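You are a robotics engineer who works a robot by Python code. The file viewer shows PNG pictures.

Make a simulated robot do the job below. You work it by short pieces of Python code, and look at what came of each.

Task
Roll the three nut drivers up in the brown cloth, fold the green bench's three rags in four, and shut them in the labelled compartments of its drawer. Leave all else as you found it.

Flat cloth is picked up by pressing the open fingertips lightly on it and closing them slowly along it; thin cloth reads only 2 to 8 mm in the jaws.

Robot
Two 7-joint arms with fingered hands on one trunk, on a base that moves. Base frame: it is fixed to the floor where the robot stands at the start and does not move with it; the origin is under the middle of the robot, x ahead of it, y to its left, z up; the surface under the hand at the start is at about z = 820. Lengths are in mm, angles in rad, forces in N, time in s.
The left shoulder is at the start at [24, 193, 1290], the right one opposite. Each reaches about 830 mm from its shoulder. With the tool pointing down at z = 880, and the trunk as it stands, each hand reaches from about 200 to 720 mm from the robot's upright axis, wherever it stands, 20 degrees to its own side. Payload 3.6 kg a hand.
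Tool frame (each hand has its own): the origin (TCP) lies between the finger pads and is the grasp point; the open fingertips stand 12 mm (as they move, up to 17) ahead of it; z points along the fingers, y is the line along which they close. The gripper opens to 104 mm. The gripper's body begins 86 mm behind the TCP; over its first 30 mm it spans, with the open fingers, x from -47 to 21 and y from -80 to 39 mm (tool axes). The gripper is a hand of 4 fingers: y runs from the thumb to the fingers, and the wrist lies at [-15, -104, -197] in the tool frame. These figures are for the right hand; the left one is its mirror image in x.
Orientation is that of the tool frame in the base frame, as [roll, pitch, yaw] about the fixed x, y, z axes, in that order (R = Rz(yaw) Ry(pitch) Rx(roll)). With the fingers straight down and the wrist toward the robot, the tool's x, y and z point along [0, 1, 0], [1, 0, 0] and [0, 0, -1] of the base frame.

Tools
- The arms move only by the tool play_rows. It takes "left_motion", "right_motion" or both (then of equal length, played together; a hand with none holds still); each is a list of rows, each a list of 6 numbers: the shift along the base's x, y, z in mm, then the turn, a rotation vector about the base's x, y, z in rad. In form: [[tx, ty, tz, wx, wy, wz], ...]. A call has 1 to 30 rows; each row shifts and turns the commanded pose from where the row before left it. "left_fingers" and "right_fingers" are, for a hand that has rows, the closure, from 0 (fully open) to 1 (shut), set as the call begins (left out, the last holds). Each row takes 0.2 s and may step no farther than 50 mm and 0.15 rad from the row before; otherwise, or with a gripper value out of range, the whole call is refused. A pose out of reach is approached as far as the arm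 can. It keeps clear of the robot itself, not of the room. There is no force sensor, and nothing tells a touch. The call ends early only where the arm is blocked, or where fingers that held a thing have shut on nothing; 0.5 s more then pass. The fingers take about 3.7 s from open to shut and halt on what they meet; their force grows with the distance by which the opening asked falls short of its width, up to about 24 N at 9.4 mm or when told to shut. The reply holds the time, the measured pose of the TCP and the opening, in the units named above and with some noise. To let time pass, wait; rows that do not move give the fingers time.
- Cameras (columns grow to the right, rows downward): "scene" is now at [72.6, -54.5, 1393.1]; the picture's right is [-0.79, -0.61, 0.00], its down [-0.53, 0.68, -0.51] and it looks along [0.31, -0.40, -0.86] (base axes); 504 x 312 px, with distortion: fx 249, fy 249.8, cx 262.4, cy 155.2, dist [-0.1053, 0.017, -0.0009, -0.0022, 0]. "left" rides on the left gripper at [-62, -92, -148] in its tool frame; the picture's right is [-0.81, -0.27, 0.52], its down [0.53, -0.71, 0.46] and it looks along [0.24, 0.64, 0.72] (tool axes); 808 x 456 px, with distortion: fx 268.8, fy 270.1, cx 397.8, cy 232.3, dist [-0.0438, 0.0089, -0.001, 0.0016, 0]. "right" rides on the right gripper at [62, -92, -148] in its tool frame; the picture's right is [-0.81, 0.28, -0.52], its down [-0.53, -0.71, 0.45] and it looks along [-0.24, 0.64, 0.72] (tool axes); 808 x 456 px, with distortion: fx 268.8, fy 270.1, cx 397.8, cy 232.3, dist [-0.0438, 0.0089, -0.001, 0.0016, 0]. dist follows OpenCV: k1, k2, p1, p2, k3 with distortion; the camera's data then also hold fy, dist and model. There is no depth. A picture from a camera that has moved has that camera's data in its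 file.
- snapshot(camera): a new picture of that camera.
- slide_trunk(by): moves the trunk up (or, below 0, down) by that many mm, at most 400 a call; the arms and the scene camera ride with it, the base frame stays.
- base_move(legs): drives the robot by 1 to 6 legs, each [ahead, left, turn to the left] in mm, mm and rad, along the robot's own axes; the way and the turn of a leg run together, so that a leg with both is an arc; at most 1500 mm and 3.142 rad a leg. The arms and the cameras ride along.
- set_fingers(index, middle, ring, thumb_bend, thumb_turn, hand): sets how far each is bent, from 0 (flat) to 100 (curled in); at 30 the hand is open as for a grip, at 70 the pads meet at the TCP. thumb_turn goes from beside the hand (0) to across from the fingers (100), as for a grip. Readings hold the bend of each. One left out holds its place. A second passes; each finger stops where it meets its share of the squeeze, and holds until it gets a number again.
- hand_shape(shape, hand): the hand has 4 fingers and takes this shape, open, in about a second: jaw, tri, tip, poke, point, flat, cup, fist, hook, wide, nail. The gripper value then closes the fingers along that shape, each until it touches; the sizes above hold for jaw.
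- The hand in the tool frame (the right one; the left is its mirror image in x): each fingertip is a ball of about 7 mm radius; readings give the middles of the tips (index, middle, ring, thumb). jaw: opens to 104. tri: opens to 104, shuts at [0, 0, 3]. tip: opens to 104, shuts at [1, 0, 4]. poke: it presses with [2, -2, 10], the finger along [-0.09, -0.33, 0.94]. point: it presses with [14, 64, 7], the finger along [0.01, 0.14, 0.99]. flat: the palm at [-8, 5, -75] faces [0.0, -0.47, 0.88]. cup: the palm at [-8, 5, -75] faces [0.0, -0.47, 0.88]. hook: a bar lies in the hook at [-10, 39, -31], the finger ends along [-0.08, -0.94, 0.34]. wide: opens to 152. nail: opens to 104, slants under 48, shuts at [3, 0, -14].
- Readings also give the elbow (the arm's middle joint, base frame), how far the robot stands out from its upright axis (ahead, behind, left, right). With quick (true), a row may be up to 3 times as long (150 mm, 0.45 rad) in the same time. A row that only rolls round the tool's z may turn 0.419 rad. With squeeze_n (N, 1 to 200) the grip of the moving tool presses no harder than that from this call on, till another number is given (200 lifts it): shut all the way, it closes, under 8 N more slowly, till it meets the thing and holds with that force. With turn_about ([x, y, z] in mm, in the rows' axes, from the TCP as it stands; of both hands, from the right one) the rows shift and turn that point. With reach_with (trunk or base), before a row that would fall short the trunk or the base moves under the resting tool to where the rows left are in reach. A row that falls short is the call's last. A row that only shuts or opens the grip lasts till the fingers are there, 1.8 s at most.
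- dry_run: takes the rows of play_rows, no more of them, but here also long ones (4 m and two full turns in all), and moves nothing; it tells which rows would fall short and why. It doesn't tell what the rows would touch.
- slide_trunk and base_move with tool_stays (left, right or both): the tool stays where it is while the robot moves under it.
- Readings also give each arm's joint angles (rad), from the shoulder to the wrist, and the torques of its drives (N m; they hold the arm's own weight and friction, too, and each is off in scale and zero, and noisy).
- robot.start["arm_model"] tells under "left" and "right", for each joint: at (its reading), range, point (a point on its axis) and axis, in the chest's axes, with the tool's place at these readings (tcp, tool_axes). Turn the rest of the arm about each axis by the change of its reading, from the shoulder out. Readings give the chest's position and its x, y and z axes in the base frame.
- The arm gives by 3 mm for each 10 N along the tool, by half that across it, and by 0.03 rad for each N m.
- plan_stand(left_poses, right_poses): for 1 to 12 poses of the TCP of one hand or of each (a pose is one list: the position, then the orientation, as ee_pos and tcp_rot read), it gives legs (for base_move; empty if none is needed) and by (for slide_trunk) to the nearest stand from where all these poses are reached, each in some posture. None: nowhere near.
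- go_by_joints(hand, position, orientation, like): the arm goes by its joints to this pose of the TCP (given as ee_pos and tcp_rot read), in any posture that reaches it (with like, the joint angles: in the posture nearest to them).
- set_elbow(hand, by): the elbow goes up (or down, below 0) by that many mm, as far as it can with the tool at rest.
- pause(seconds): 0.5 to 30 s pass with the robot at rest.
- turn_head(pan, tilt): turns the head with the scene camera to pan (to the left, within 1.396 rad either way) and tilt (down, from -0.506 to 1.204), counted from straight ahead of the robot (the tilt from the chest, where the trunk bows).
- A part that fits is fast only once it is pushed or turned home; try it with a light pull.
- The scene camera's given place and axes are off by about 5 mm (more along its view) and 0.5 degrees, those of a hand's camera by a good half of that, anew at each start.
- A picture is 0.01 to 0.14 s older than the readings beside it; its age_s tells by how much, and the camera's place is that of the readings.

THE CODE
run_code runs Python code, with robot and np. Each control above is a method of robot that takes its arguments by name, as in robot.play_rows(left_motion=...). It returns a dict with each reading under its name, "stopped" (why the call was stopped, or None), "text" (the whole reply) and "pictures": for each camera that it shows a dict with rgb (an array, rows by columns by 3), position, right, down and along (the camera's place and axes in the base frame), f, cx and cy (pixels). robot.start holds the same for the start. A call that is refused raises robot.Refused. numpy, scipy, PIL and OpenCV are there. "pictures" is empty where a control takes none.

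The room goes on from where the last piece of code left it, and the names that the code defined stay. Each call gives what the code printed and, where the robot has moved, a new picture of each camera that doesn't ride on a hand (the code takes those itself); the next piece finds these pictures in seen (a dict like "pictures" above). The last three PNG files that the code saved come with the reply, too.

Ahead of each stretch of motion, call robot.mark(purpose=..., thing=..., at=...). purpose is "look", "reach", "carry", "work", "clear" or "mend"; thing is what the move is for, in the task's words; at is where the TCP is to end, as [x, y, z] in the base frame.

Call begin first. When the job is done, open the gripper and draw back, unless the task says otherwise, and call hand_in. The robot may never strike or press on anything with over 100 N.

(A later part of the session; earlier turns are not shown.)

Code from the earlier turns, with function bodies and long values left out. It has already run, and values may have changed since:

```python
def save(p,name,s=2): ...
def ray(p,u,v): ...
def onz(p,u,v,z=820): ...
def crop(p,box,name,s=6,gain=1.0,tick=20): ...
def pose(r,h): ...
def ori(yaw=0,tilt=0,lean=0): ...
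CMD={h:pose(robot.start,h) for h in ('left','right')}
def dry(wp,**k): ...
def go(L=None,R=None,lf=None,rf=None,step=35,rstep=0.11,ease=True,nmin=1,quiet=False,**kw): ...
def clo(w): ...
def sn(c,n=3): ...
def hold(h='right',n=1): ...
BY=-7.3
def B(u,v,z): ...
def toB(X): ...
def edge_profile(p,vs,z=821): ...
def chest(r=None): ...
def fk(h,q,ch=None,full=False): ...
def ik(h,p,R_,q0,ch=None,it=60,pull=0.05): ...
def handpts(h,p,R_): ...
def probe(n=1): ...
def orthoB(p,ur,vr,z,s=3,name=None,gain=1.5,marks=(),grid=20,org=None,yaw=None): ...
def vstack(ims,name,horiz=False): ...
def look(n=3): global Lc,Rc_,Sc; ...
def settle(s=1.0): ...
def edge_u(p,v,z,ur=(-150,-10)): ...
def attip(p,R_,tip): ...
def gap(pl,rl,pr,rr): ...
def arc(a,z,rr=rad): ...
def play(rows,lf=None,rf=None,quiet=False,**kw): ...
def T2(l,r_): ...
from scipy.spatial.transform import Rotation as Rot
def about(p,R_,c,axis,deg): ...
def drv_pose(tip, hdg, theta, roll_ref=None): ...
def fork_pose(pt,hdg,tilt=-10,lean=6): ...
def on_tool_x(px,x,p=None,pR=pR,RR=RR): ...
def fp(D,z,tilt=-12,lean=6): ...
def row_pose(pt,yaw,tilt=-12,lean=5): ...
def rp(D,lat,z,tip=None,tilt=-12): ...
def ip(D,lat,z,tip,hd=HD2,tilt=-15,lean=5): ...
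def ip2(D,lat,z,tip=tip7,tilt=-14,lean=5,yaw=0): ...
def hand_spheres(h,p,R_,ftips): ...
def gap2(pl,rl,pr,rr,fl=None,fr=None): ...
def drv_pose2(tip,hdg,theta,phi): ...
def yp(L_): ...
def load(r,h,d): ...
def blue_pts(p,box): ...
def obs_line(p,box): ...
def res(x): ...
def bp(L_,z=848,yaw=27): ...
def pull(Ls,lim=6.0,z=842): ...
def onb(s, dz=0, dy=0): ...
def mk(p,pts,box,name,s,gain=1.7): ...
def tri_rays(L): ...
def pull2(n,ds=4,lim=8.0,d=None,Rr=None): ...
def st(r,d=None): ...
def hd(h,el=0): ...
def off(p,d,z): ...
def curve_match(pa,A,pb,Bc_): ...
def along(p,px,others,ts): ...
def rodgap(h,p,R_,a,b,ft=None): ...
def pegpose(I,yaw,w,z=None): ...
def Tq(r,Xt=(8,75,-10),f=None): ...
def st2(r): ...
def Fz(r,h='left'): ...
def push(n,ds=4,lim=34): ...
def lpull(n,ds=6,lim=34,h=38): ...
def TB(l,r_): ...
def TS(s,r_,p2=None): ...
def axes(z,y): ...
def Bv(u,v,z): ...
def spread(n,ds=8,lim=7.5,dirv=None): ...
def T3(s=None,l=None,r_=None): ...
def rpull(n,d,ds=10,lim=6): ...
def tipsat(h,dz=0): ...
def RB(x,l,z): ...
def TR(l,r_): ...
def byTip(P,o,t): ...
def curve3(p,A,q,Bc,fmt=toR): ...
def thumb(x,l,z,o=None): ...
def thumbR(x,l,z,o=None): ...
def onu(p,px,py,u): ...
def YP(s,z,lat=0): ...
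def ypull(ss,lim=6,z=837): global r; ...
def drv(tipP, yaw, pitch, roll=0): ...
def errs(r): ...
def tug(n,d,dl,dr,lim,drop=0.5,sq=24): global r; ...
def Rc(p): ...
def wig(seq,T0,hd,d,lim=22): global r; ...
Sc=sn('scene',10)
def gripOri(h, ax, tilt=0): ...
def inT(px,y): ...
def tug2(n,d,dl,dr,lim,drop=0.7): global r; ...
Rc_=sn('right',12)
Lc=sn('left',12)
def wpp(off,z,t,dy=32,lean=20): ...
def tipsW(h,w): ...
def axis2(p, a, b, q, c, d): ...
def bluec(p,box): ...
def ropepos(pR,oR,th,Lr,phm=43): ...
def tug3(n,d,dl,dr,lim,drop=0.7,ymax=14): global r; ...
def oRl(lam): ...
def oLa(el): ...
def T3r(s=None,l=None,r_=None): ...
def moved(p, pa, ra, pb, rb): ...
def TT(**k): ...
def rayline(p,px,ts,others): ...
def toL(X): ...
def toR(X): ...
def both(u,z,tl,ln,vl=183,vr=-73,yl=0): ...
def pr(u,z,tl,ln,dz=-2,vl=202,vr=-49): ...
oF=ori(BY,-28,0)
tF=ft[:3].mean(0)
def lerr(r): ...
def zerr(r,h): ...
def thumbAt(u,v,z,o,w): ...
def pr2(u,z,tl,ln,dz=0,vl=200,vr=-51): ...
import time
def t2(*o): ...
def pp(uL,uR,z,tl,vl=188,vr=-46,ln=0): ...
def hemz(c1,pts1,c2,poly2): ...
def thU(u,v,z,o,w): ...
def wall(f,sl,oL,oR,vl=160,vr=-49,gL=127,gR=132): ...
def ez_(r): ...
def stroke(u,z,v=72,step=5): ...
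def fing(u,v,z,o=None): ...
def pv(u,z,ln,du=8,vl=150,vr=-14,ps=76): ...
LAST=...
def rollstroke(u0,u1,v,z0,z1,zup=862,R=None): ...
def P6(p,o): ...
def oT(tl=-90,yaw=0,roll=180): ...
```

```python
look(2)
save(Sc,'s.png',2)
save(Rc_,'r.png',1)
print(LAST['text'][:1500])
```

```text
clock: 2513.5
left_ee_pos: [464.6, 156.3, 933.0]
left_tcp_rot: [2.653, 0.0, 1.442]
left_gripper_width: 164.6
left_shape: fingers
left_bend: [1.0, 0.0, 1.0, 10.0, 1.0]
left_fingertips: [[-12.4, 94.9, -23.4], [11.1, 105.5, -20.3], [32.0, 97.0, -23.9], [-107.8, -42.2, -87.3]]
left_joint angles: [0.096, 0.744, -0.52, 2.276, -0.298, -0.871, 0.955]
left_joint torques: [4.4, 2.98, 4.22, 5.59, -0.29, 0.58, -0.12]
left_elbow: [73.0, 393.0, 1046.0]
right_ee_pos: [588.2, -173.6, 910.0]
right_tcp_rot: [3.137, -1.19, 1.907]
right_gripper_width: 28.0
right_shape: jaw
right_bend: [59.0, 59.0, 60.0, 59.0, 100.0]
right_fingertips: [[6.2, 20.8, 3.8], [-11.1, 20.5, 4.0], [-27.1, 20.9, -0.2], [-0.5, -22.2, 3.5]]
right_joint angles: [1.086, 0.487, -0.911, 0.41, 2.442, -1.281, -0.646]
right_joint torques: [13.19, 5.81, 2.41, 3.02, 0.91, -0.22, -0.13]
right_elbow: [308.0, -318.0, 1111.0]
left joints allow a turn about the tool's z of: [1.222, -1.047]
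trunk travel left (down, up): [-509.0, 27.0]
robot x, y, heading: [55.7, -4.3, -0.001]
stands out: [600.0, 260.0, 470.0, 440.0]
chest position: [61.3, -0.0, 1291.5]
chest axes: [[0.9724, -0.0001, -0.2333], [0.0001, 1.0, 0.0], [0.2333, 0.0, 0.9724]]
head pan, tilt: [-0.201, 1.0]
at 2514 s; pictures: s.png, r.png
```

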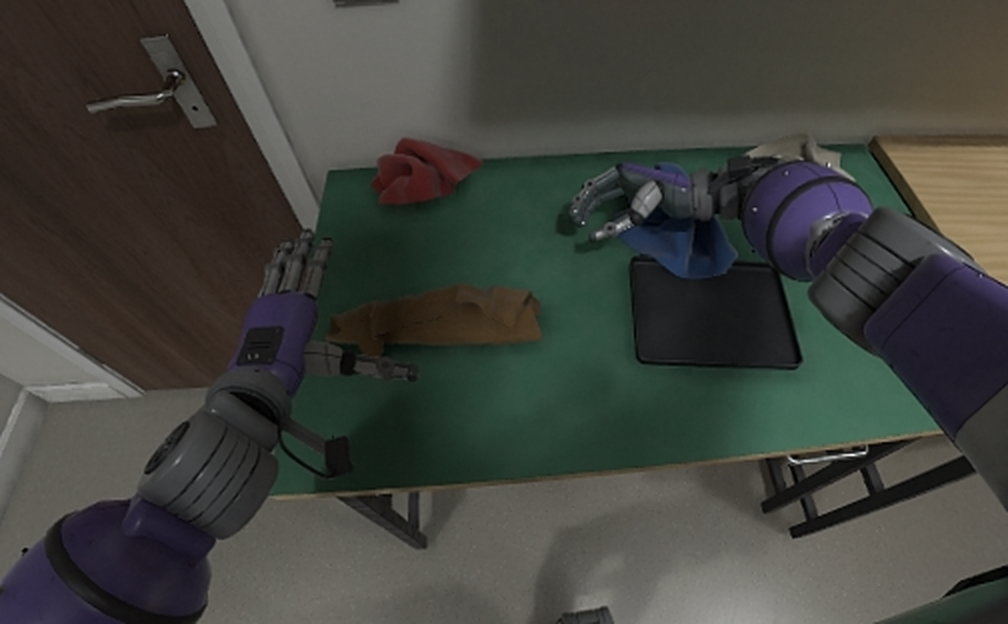

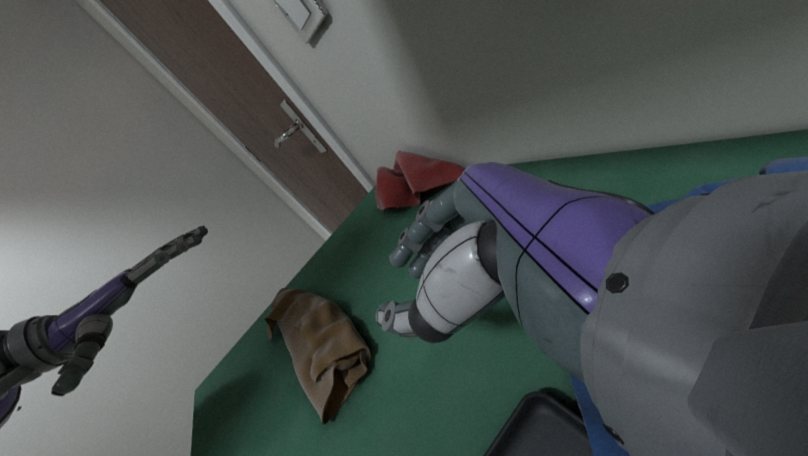

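```python
robot.mark(purpose='reach',thing='drawer handle',at=B(-235,-450,738).tolist())
r=robot.hand_shape(shape='jaw',hand='left'); LAST=r
tl=-85
W=[(B(-60,-260,960),ori(BY+10,-40,0)), (B(-260,-420,900),oT(-70,0,70)), (B(-280,-455,800),oT(tl,0,140)), (B(-245,-460,740),oT(tl,0,179.9))]
d_=dry({'right':W})
if 'every row' in d_['text']:
    r=go(R=W,rf=clo(36))
    look(2)
    save(Sc,'s.png',2); save(Rc_,'r.png',2)
    print(toB(pose(r,'right')[0]), r['right_elbow'], r['right_joint angles'])
```

```text
dry 26 every row is in reach
right fingertips at the last pose, as now bent (base frame): [[188.0, -444.0, 719.0], [190.0, -428.0, 719.0], [188.0, -410.0, 719.0], [191.0, -439.0, 762.0]]
right pos [ 185.9 -438.5  739.5] err [-0.5 -0.8 -0.5] rerr [ 0.1  0.2 -0.1] w 35.3 bend [56.0, 56.0, 57.0, 56.0, 100.0] elbow [-8.0, -457.0, 1145.0]
["right joints allow a turn about the tool's z of: [0.0, -1.92]"]
[-245.43530486 -460.8213549   739.5       ] [-8.0, -457.0, 1145.0] [-0.433, 1.08, -0.871, 1.496, 1.663, 0.85, 2.731]
at 2527 s; pictures: scene, s.png, r.png
```

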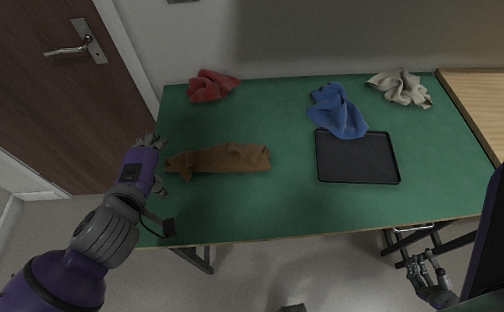

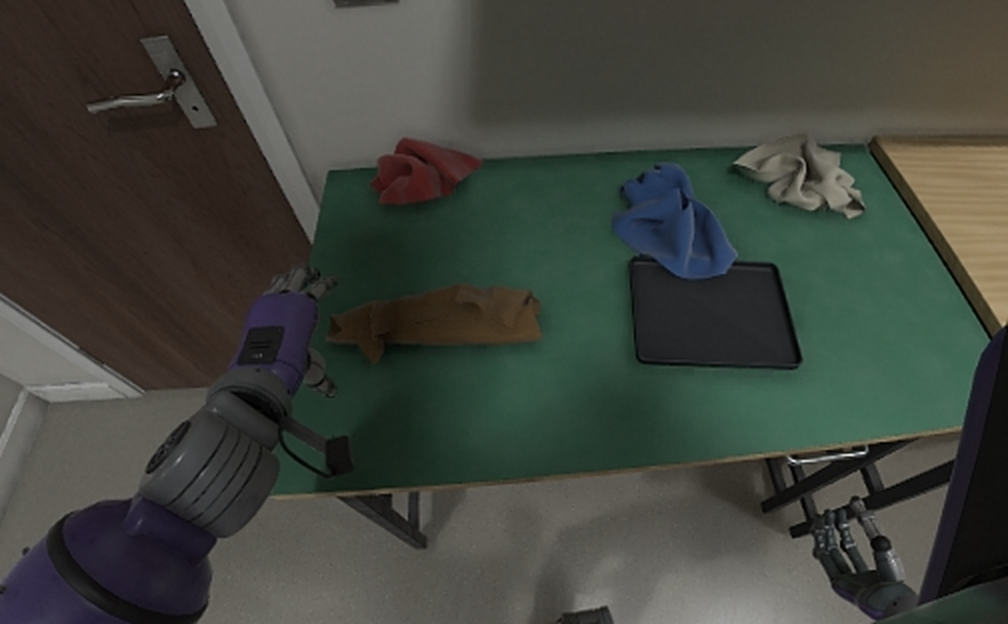

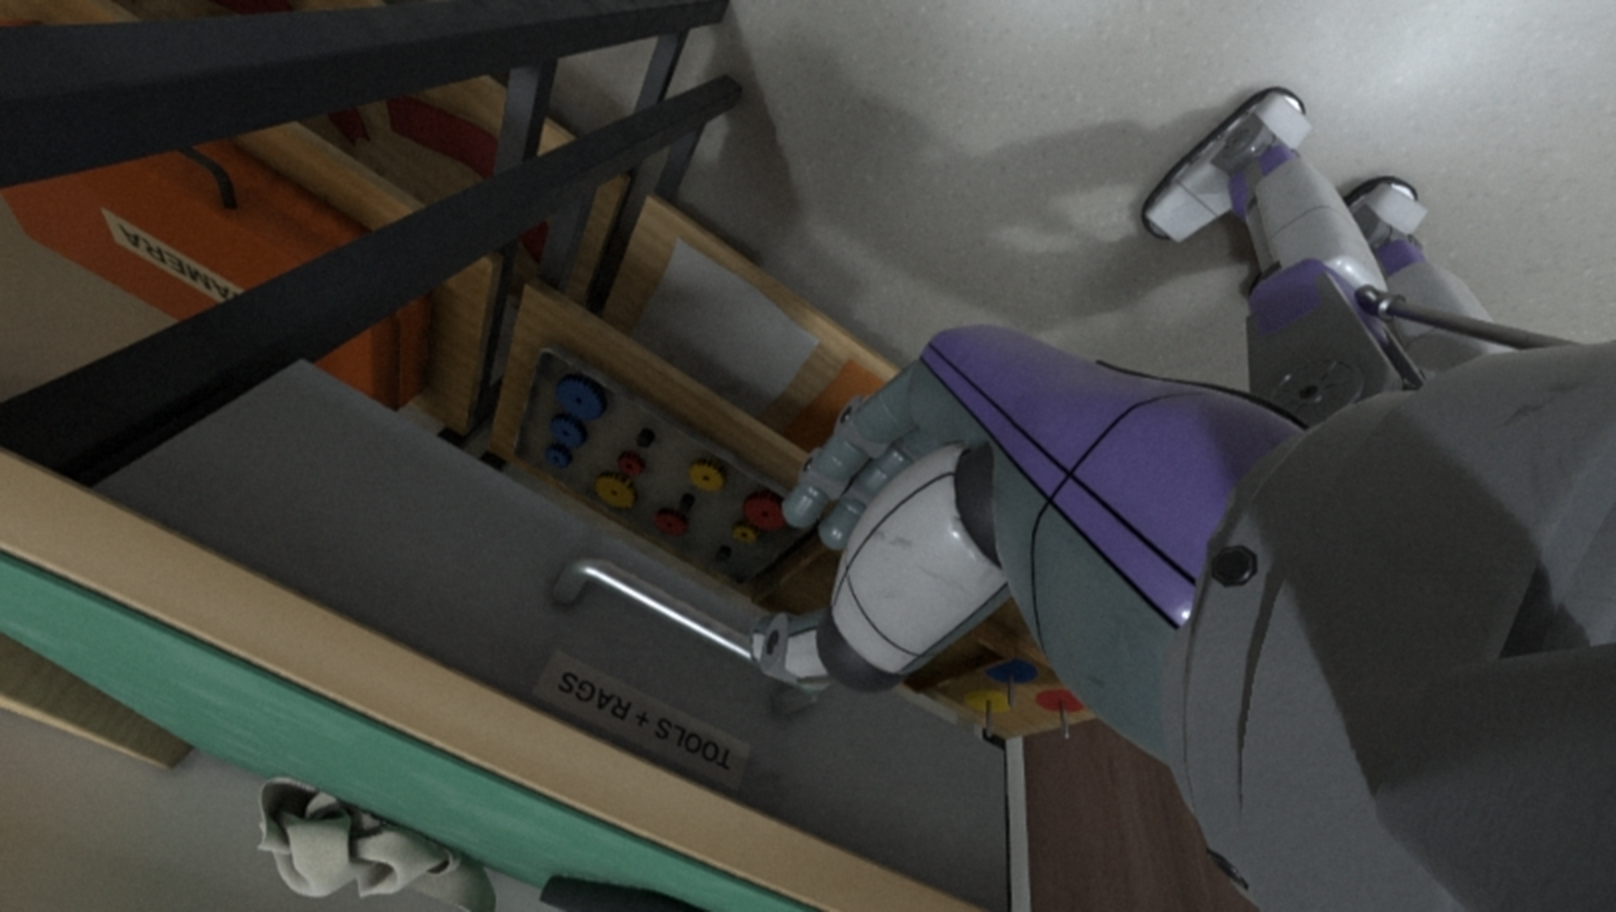

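```python
crop(Sc,(380,215,450,245),'s.png',12,2.0)
crop(Rc_,(250,250,450,400),'r.png',6,1.6)
print(t2((Rc_,(292.5,284)),(Sc,(432.5,227))))
for px in [(292.5,284),(330,304),(372,327)]:
    print(px,[np.round(toB(onz(Rc_,px[0],px[1],z)),1) for z in (730,738,746)])
```

```text
(array([-175., -520.,  742.]), array([1.2, 1.2]))
(292.5, 284) [array([-149.8, -520.9,  730. ]), array([-165.8, -521.1,  738. ]), array([-181.7, -521.3,  746. ])]
(330, 304) [array([-150.7, -482.1,  730. ]), array([-166.6, -484.9,  738. ]), array([-182.4, -487.8,  746. ])]
(372, 327) [array([-150.1, -434.8,  730. ]), array([-166. , -440.8,  738. ]), array([-181.9, -446.8,  746. ])]
at 2527 s; pictures: s.png, r.png
```

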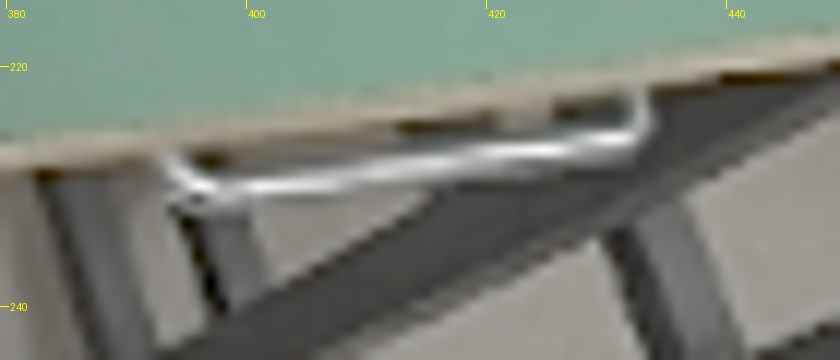

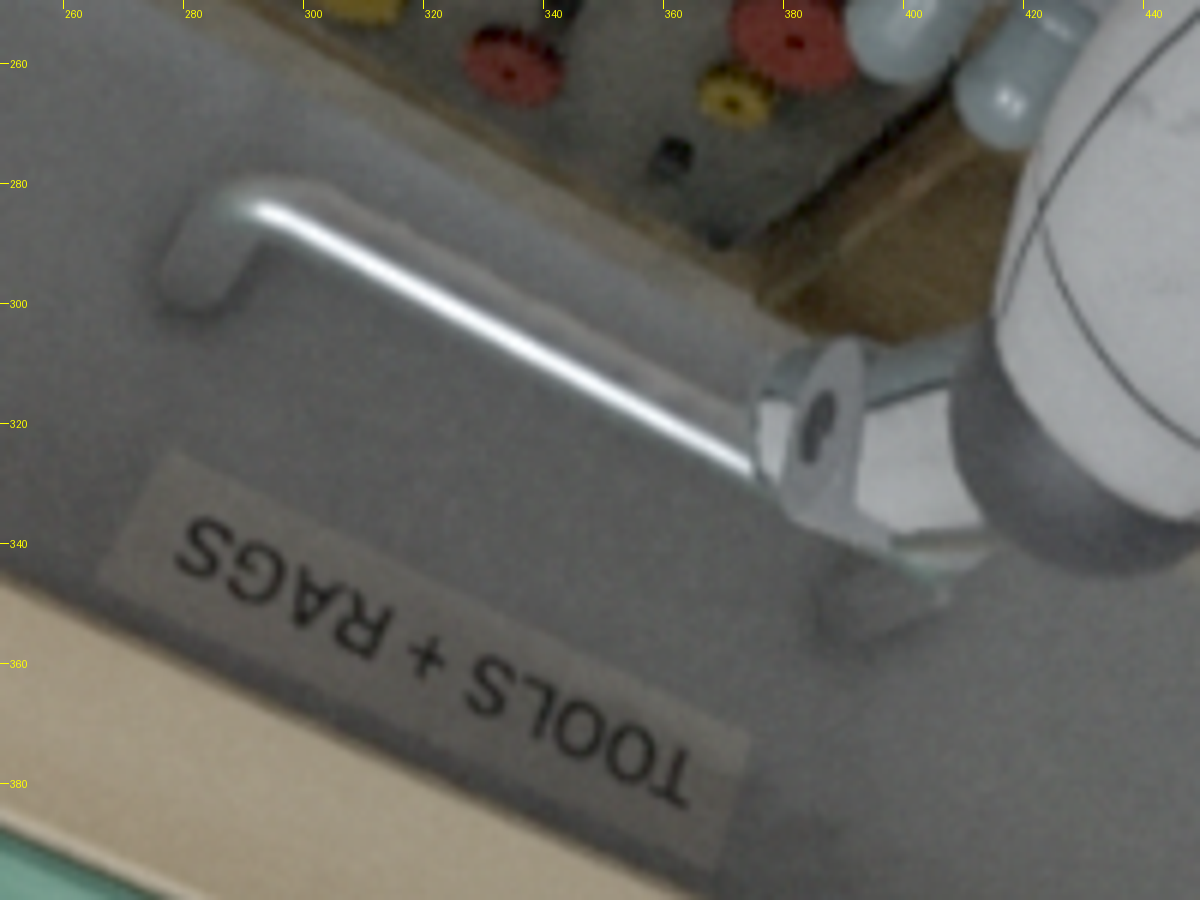

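```python
oD=oT(-85,0,179.9)
W=[(B(-165,-468,741),oD)]
d_=dry({'right':W})
if 'every row' in d_['text']:
    r=go(R=W,step=22)
    look(1); crop(Rc_,(250,180,500,400),'r0.png',4,1.5)
    if not r['stopped'] and np.linalg.norm(pose(r,'right')[0]-CMD['right'][0])<3:
        r=play(hold('right',1),rf=1.0,squeeze_n=24)
        r=play(hold('right',2))
        look(1); crop(Rc_,(250,180,500,400),'r.png',4,1.5)
        print(r['right_fingertips'])
```

```text
dry 3 every row is in reach
right fingertips at the last pose, as now bent (base frame): [[266.0, -463.0, 716.0], [268.0, -446.0, 716.0], [266.0, -429.0, 716.0], [270.0, -457.0, 767.0]]
right pos [ 265.2 -456.5  740.5] err [ 0.4 -0.7 -0.5] rerr [-0.   0.2 -0.1] w 35.3 bend [56.0, 56.0, 57.0, 56.0, 100.0] elbow [17.0, -462.0, 1141.0]
["right joints allow a turn about the tool's z of: [0.0, -1.92]"]
right pos [ 266.2 -456.8  740.4] err [ 1.4 -1.  -0.6] rerr [-0.1  0.1 -0.2] w 0.0 bend [70.0, 71.0, 68.0, 72.0, 100.0] elbow [17.0, -462.0, 1141.0]
["right joints allow a turn about the tool's z of: [0.0, -1.92]"]
right pos [ 266.7 -457.   741.6] err [ 1.9 -1.2  0.6] rerr [-0.   0.1 -0.1] w 0.0 bend [71.0, 73.0, 71.0, 75.0, 100.0] elbow [17.0, -463.0, 1141.0]
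["right joints allow a turn about the tool's z of: [0.0, -1.92]"]
[[7.3, 5.1, 2.6], [-11.2, -2.4, 1.1], [-27.8, 6.1, -2.2], [0.4, 2.1, -1.5]]
at 2535 s; pictures: scene, r0.png, r.png
```

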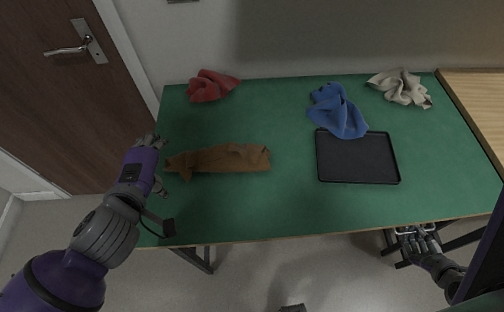

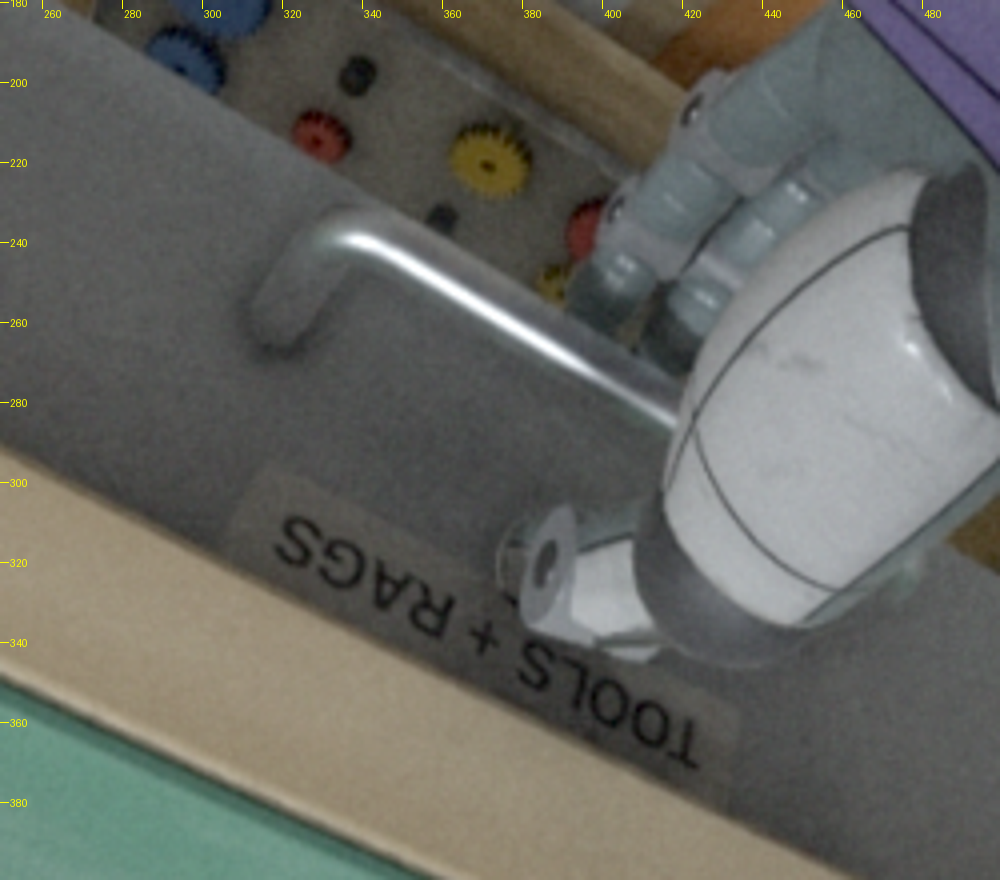

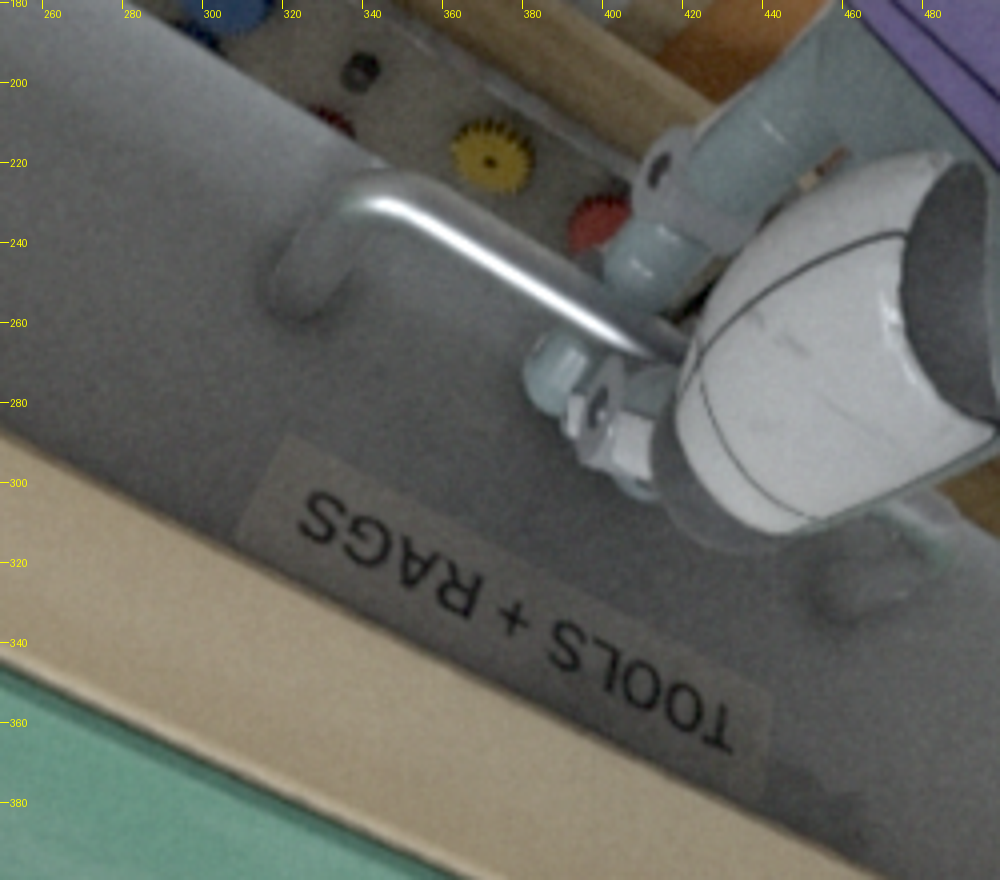

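```python
robot.mark(purpose='work',thing='drawer',at=B(-440,-468,741).tolist())
for u in (-290,-380):
    W=[(B(u,-468,741),oD)]
    r=go(R=W,step=18)
    e=pose(r,'right')[0]-CMD['right'][0]
    if r['stopped'] or np.linalg.norm(e)>6: break
look(2); save(Sc,'s.png',2); save(Rc_,'r.png',2)
print(toB(pose(r,'right')[0]), r['right_fingertips'])
```

```text
right pos [ 142.2 -442.5  741.1] err [ 1.4 -2.5  0.1] rerr [-0.   0.2 -0.1] w 0.0 bend [70.0, 73.0, 71.0, 76.0, 100.0] elbow [-21.0, -454.0, 1147.0]
["right joints allow a turn about the tool's z of: [0.0, -1.745]"]
right pos [  52.8 -430.6  741. ] err [ 1.3 -2.1  0. ] rerr [-0.1  0.2  0. ] w 0.0 bend [70.0, 73.0, 71.0, 76.0, 100.0] elbow [-54.0, -434.0, 1139.0]
["right joints allow a turn about the tool's z of: [0.0, -1.571]"]
[-378.46026558 -469.89768821  741.        ] [[7.9, 6.0, 4.3], [-9.3, -1.9, 1.0], [-27.8, 6.1, -2.2], [2.4, 1.7, -0.2]]
at 2540 s; pictures: scene, s.png, r.png
```

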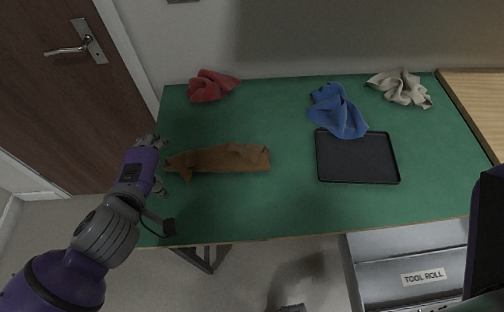

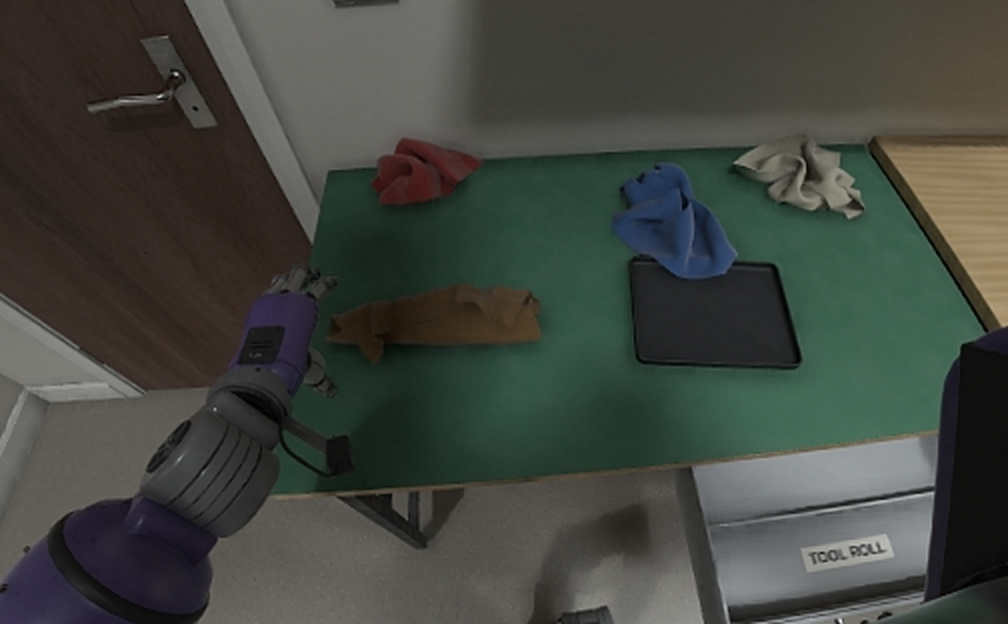

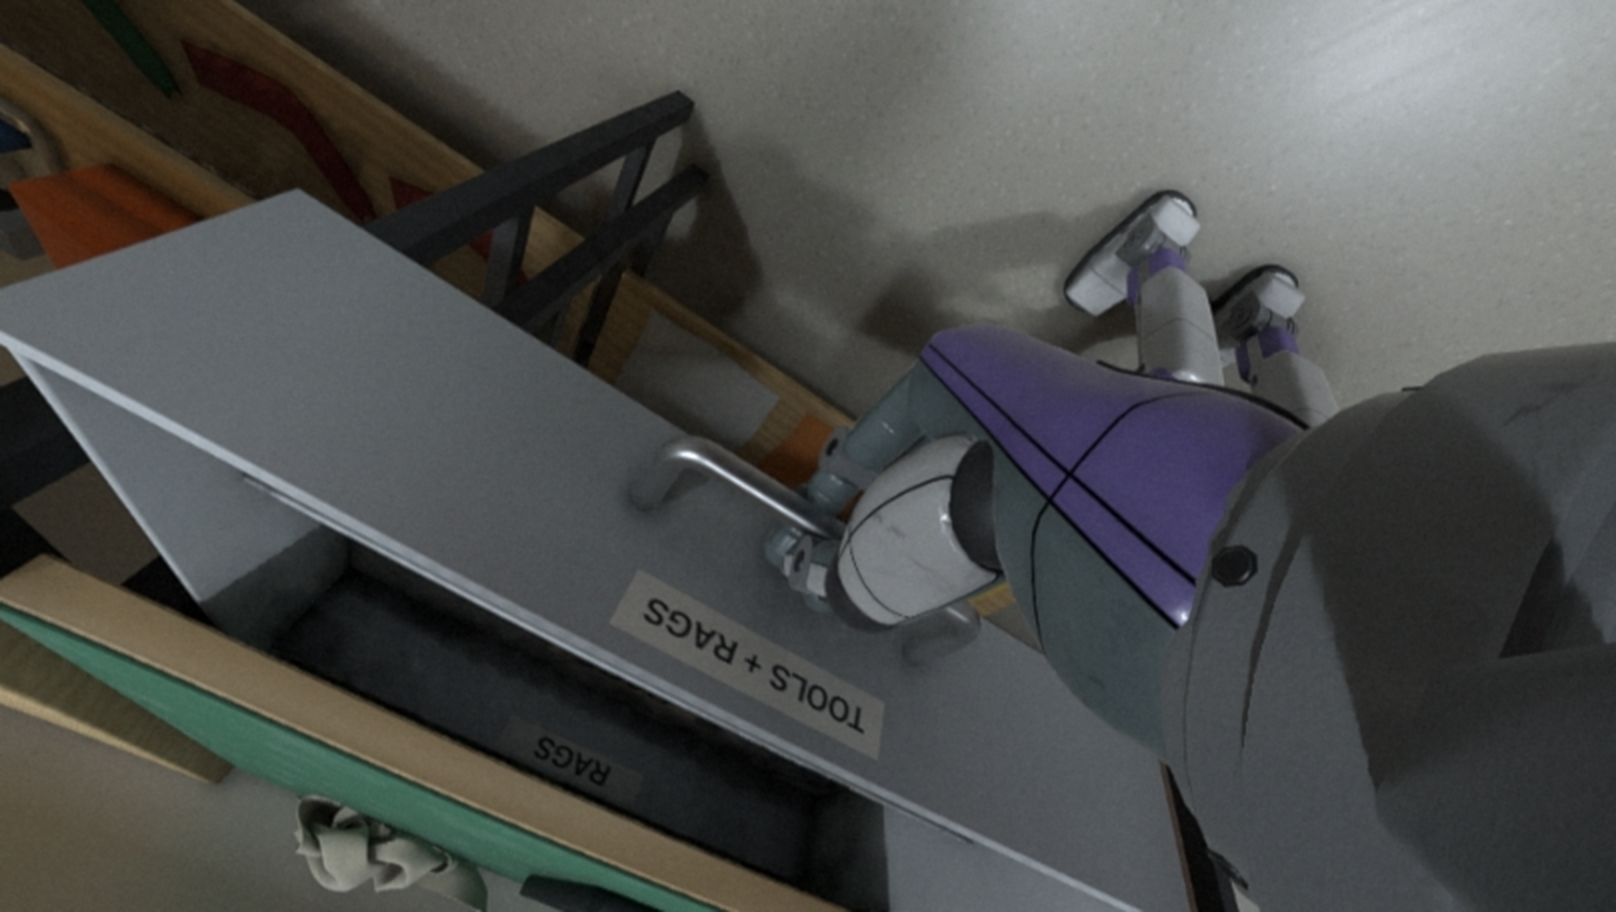

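```python
def onv(p,px,py,v):
    o,d=ray(p,px,py) if isinstance(ray(p,px,py),tuple) else (np.array(p['position']),ray(p,px,py))
    o_=toB(o); d2=toB(o+d*100)-o_
    return o_+d2*(v-o_[1])/d2[1]
def onu(p,px,py,u):
    o,d=ray(p,px,py) if isinstance(ray(p,px,py),tuple) else (np.array(p['position']),ray(p,px,py))
    o_=toB(o); d2=toB(o+d*100)-o_
    return o_+d2*(u-o_[0])/d2[0]
print(toB(np.array(Rc_['position'])))
print('back right bottom',onv(Rc_,175,283,-665),'back left bottom',onv(Rc_,408,398,-265))
print('front corners',onu(Rc_,149,95,-350),onu(Rc_,3,168,-350))
for z in (705,):
    print('RAGS label',toB(onz(Rc_,286,381,z)))
    print('TOOL ROLL label',toB(onz(Sc,423.5,276.5,z)))
crop(Rc_,(80,230,480,456),'r.png',4,3.0)
crop(Sc,(330,200,504,312),'s.png',7,1.3)
```

```text
[-518.49356671 -533.17250611  849.85369079]
back right bottom [ -72.34807299 -665.          710.42195715] back left bottom [ -81.31733538 -265.          713.31829968]
front corners [-350.         -689.38905332  693.418533  ] [-350.         -677.86846618  786.39443249]
RAGS label [ 208.08904213 -419.46104606  705.        ]
TOOL ROLL label [-295.21562104 -467.3659778   705.        ]
at 2540 s; pictures: r.png, s.png
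```

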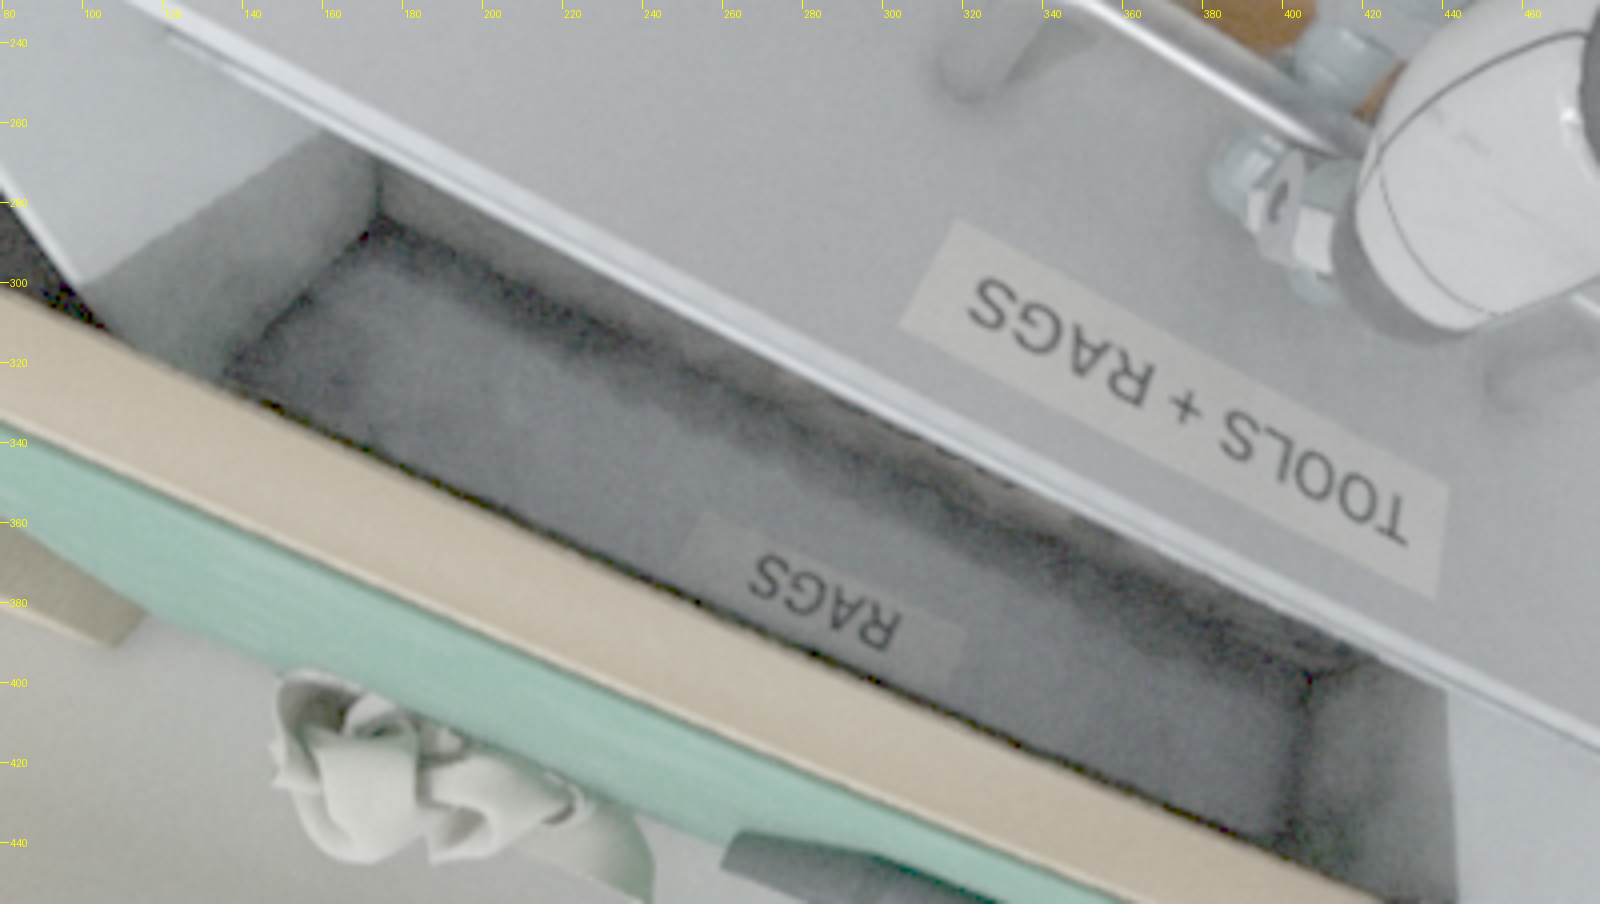

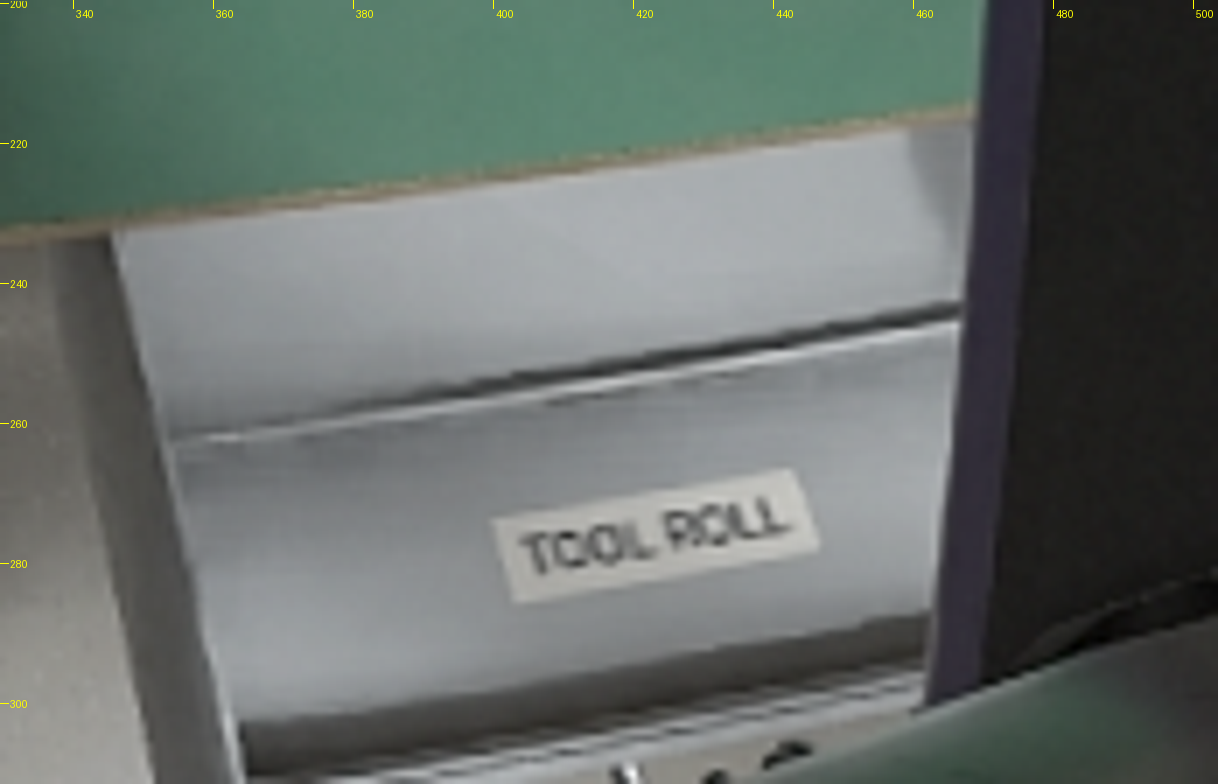

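```python
d_=dry({'right':[(B(-490,-469.5,741),oD)]})
if 'every row' in d_['text']:
  for u in (-405,-425,-440,-455,-470,-485):
    r=go(R=[(B(u,-469.5,741),oD)],step=14,quiet=True)
    e=toB(pose(r,'right')[0])-toB(CMD['right'][0]); print(u,e.round(1),r['stopped'])
    if r['stopped'] or e[0]>4.0: break
look(2); save(Sc,'s.png',2); save(Rc_,'r.png',2)
print(toB(pose(r,'right')[0]), r['right_fingertips'])
```

```text
dry 4 right hand would fall short: row 3, 4 (row 3: joint 7 at its end (1 is at the shoulder); short by 11.0 mm and 0.0 rad; another posture of the arm reaches the last pose; with reach_with the robot looks for a place from which the rows are in reach)
right fingertips at the last pose, as now bent (base frame): [[-55.0, -424.0, 733.0], [-57.0, -406.0, 747.0], [-57.0, -389.0, 735.0], [-59.0, -416.0, 737.0]]
[-378.46026558 -469.89768821  741.        ] [[7.9, 6.0, 4.3], [-9.3, -1.9, 1.0], [-27.8, 6.1, -2.2], [2.4, 1.7, -0.2]]
at 2544 s; pictures: scene, s.png, r.png
```

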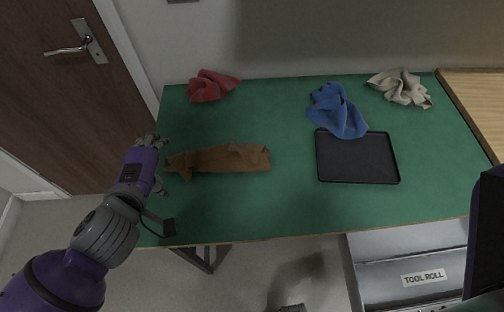

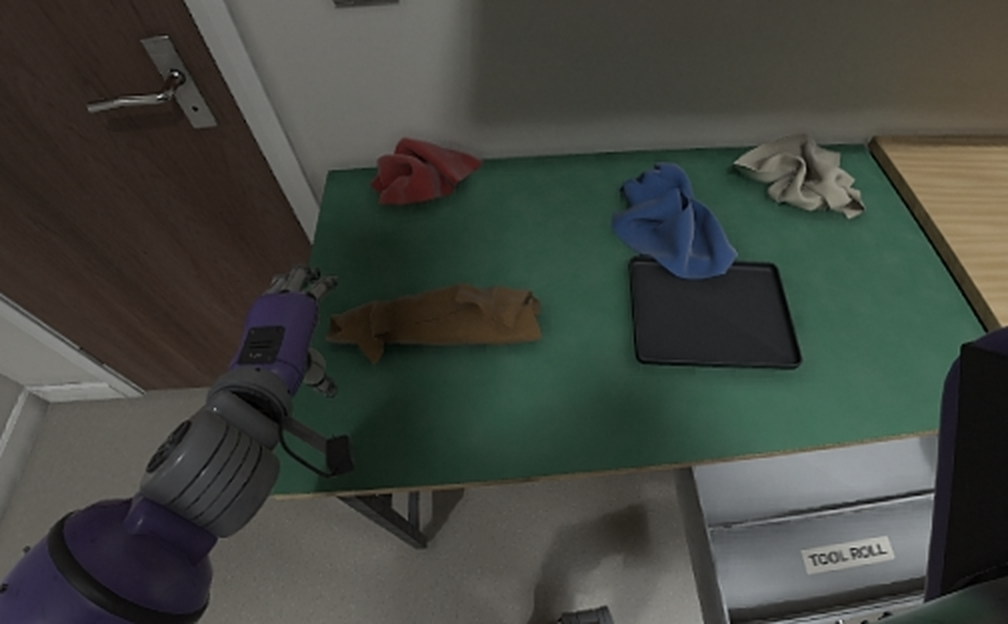

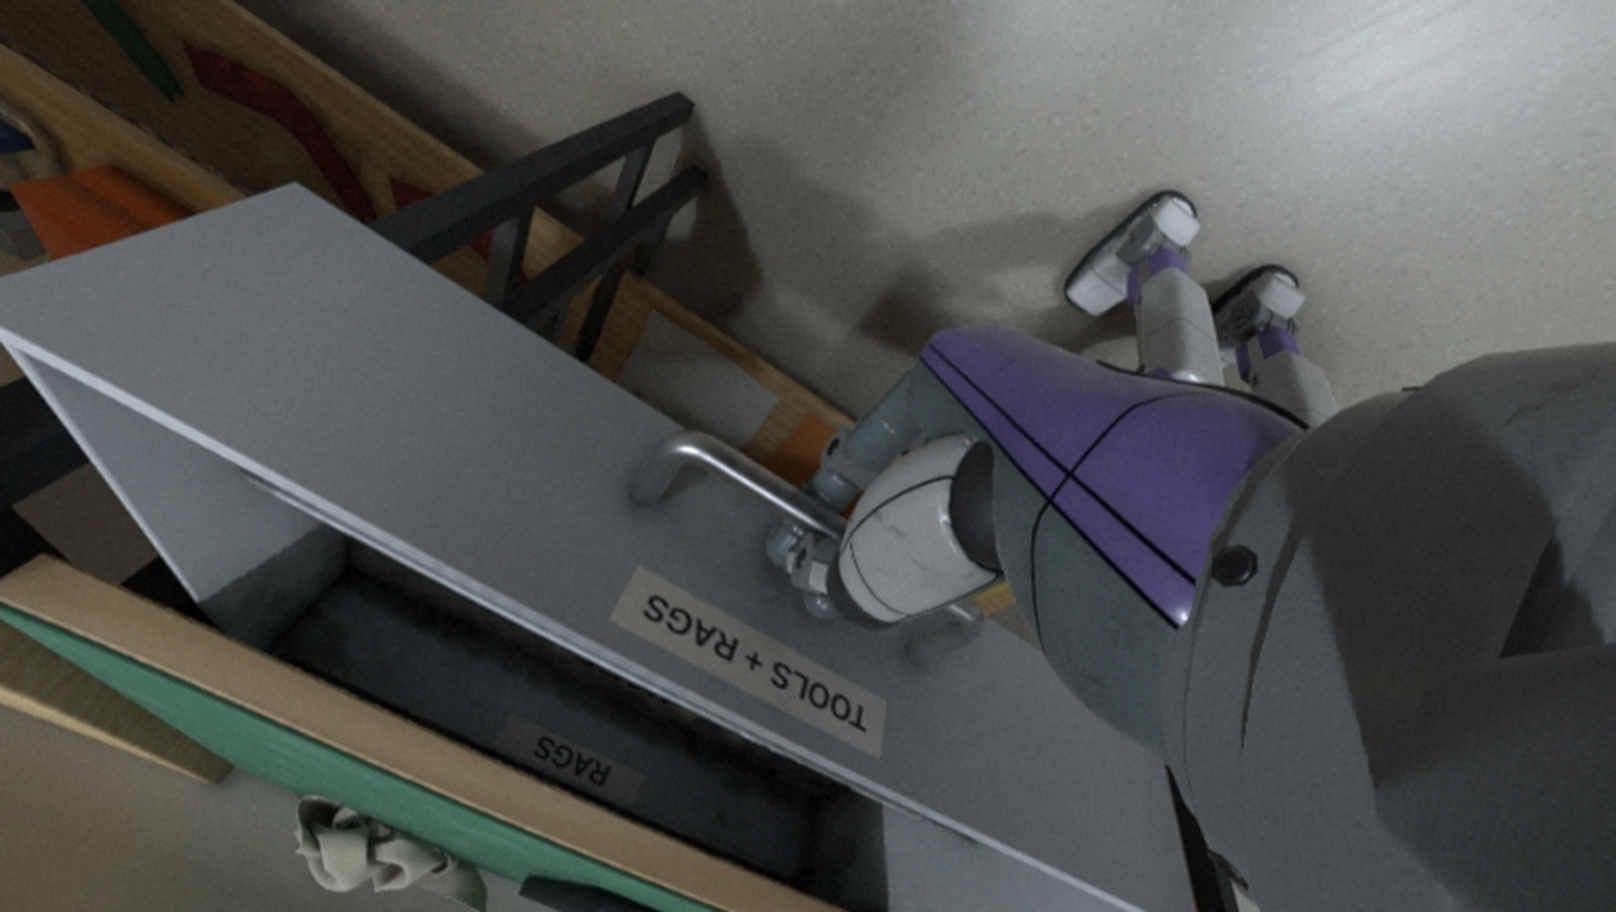

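```python
for tl,yaw in ((-70,0),(-60,0),(-100,0),(-85,10),(-70,10),(-70,-10)):
    print(tl,yaw); d_=dry({'right':[(B(-490,-469.5,741),oT(tl,yaw,179.9))]},step=20)
```

```text
-70 0
dry 7 every row is in reach
right fingertips at the last pose, as now bent (base frame): [[-58.0, -423.0, 732.0], [-56.0, -407.0, 748.0], [-58.0, -389.0, 736.0], [-61.0, -416.0, 736.0]]
-60 0
dry 7 every row is in reach
right fingertips at the last pose, as now bent (base frame): [[-59.0, -423.0, 732.0], [-55.0, -407.0, 748.0], [-59.0, -389.0, 737.0], [-61.0, -416.0, 737.0]]
-100 0
dry 7 right hand would fall short: row 3, 4, 5, 6, 7 (row 3: joint 7 at its end (1 is at the shoulder); short by 7.0 mm and 0.017 rad; the last pose is in reach with the trunk moved by -150.0 mm; with reach_with the robot looks for a place from which the rows are in reach)
right fingertips at the last pose, as now bent (base frame): [[-53.0, -423.0, 734.0], [-60.0, -406.0, 747.0], [-55.0, -390.0, 735.0], [-58.0, -417.0, 736.0]]
-85 10
dry 7 right hand would fall short: row 5, 6, 7 (row 5: joint 7 at its end (1 is at the shoulder); short by 10.0 mm and 0.017 rad; another posture of the arm reaches the last pose; with reach_with the robot looks for a place from which the rows are in reach)
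right fingertips at the last pose, as now bent (base frame): [[-54.0, -423.0, 732.0], [-60.0, -407.0, 748.0], [-62.0, -390.0, 735.0], [-59.0, -417.0, 736.0]]
-70 10
dry 7 every row is in reach
right fingertips at the last pose, as now bent (base frame): [[-57.0, -423.0, 732.0], [-58.0, -407.0, 748.0], [-63.0, -390.0, 736.0], [-61.0, -417.0, 736.0]]
-70 -10
dry 7 every row is in reach
right fingertips at the last pose, as now bent (base frame): [[-59.0, -423.0, 732.0], [-54.0, -407.0, 748.0], [-54.0, -390.0, 736.0], [-60.0, -416.0, 736.0]]
at 2546 s; pictures: scene
```

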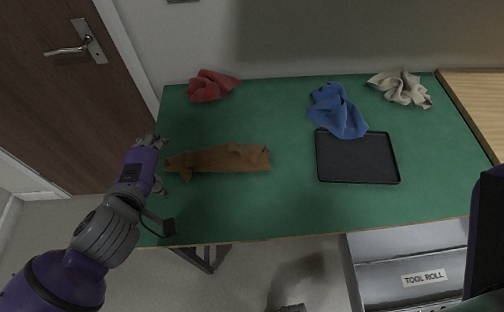

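```python
for u in (-415,-440,-456,-471,-486):
    f=min(1,(-380-u)/80)
    r=go(R=[(B(u,-469.5,741-4*f),oT(-85+15*f,0,179.9))],step=14,quiet=True)
    e=toB(pose(r,'right')[0])-toB(CMD['right'][0]); print(u,e.round(1),r['stopped'],r['right_bend'])
    if r['stopped'] or e[0]>3.6: break
look(2); save(Sc,'s.png',2); save(Rc_,'r.png',2)
print(toB(pose(r,'right')[0]), r['right_fingertips'])
```

```text
-415 [ 0.7 -0.5 -0.2] None [68.0, 75.0, 71.0, 77.0, 100.0]
-440 [ 0.7 -0.6 -0.6] None [68.0, 74.0, 71.0, 78.0, 100.0]
-456 [ 0.8 -0.7 -0.5] None [67.0, 74.0, 71.0, 78.0, 100.0]
-471 [ 1.4 -0.8 -0.8] None [67.0, 74.0, 71.0, 78.0, 100.0]
-486 [ 1.5 -1.  -0.5] None [67.0, 74.0, 71.0, 78.0, 100.0]
[-484.54588383 -470.48215318  736.5       ] [[6.3, 9.3, 4.8], [-10.0, -5.9, -0.3], [-27.8, 6.1, -2.2], [1.0, 5.7, -1.2]]
at 2554 s; pictures: scene, s.png, r.png
```

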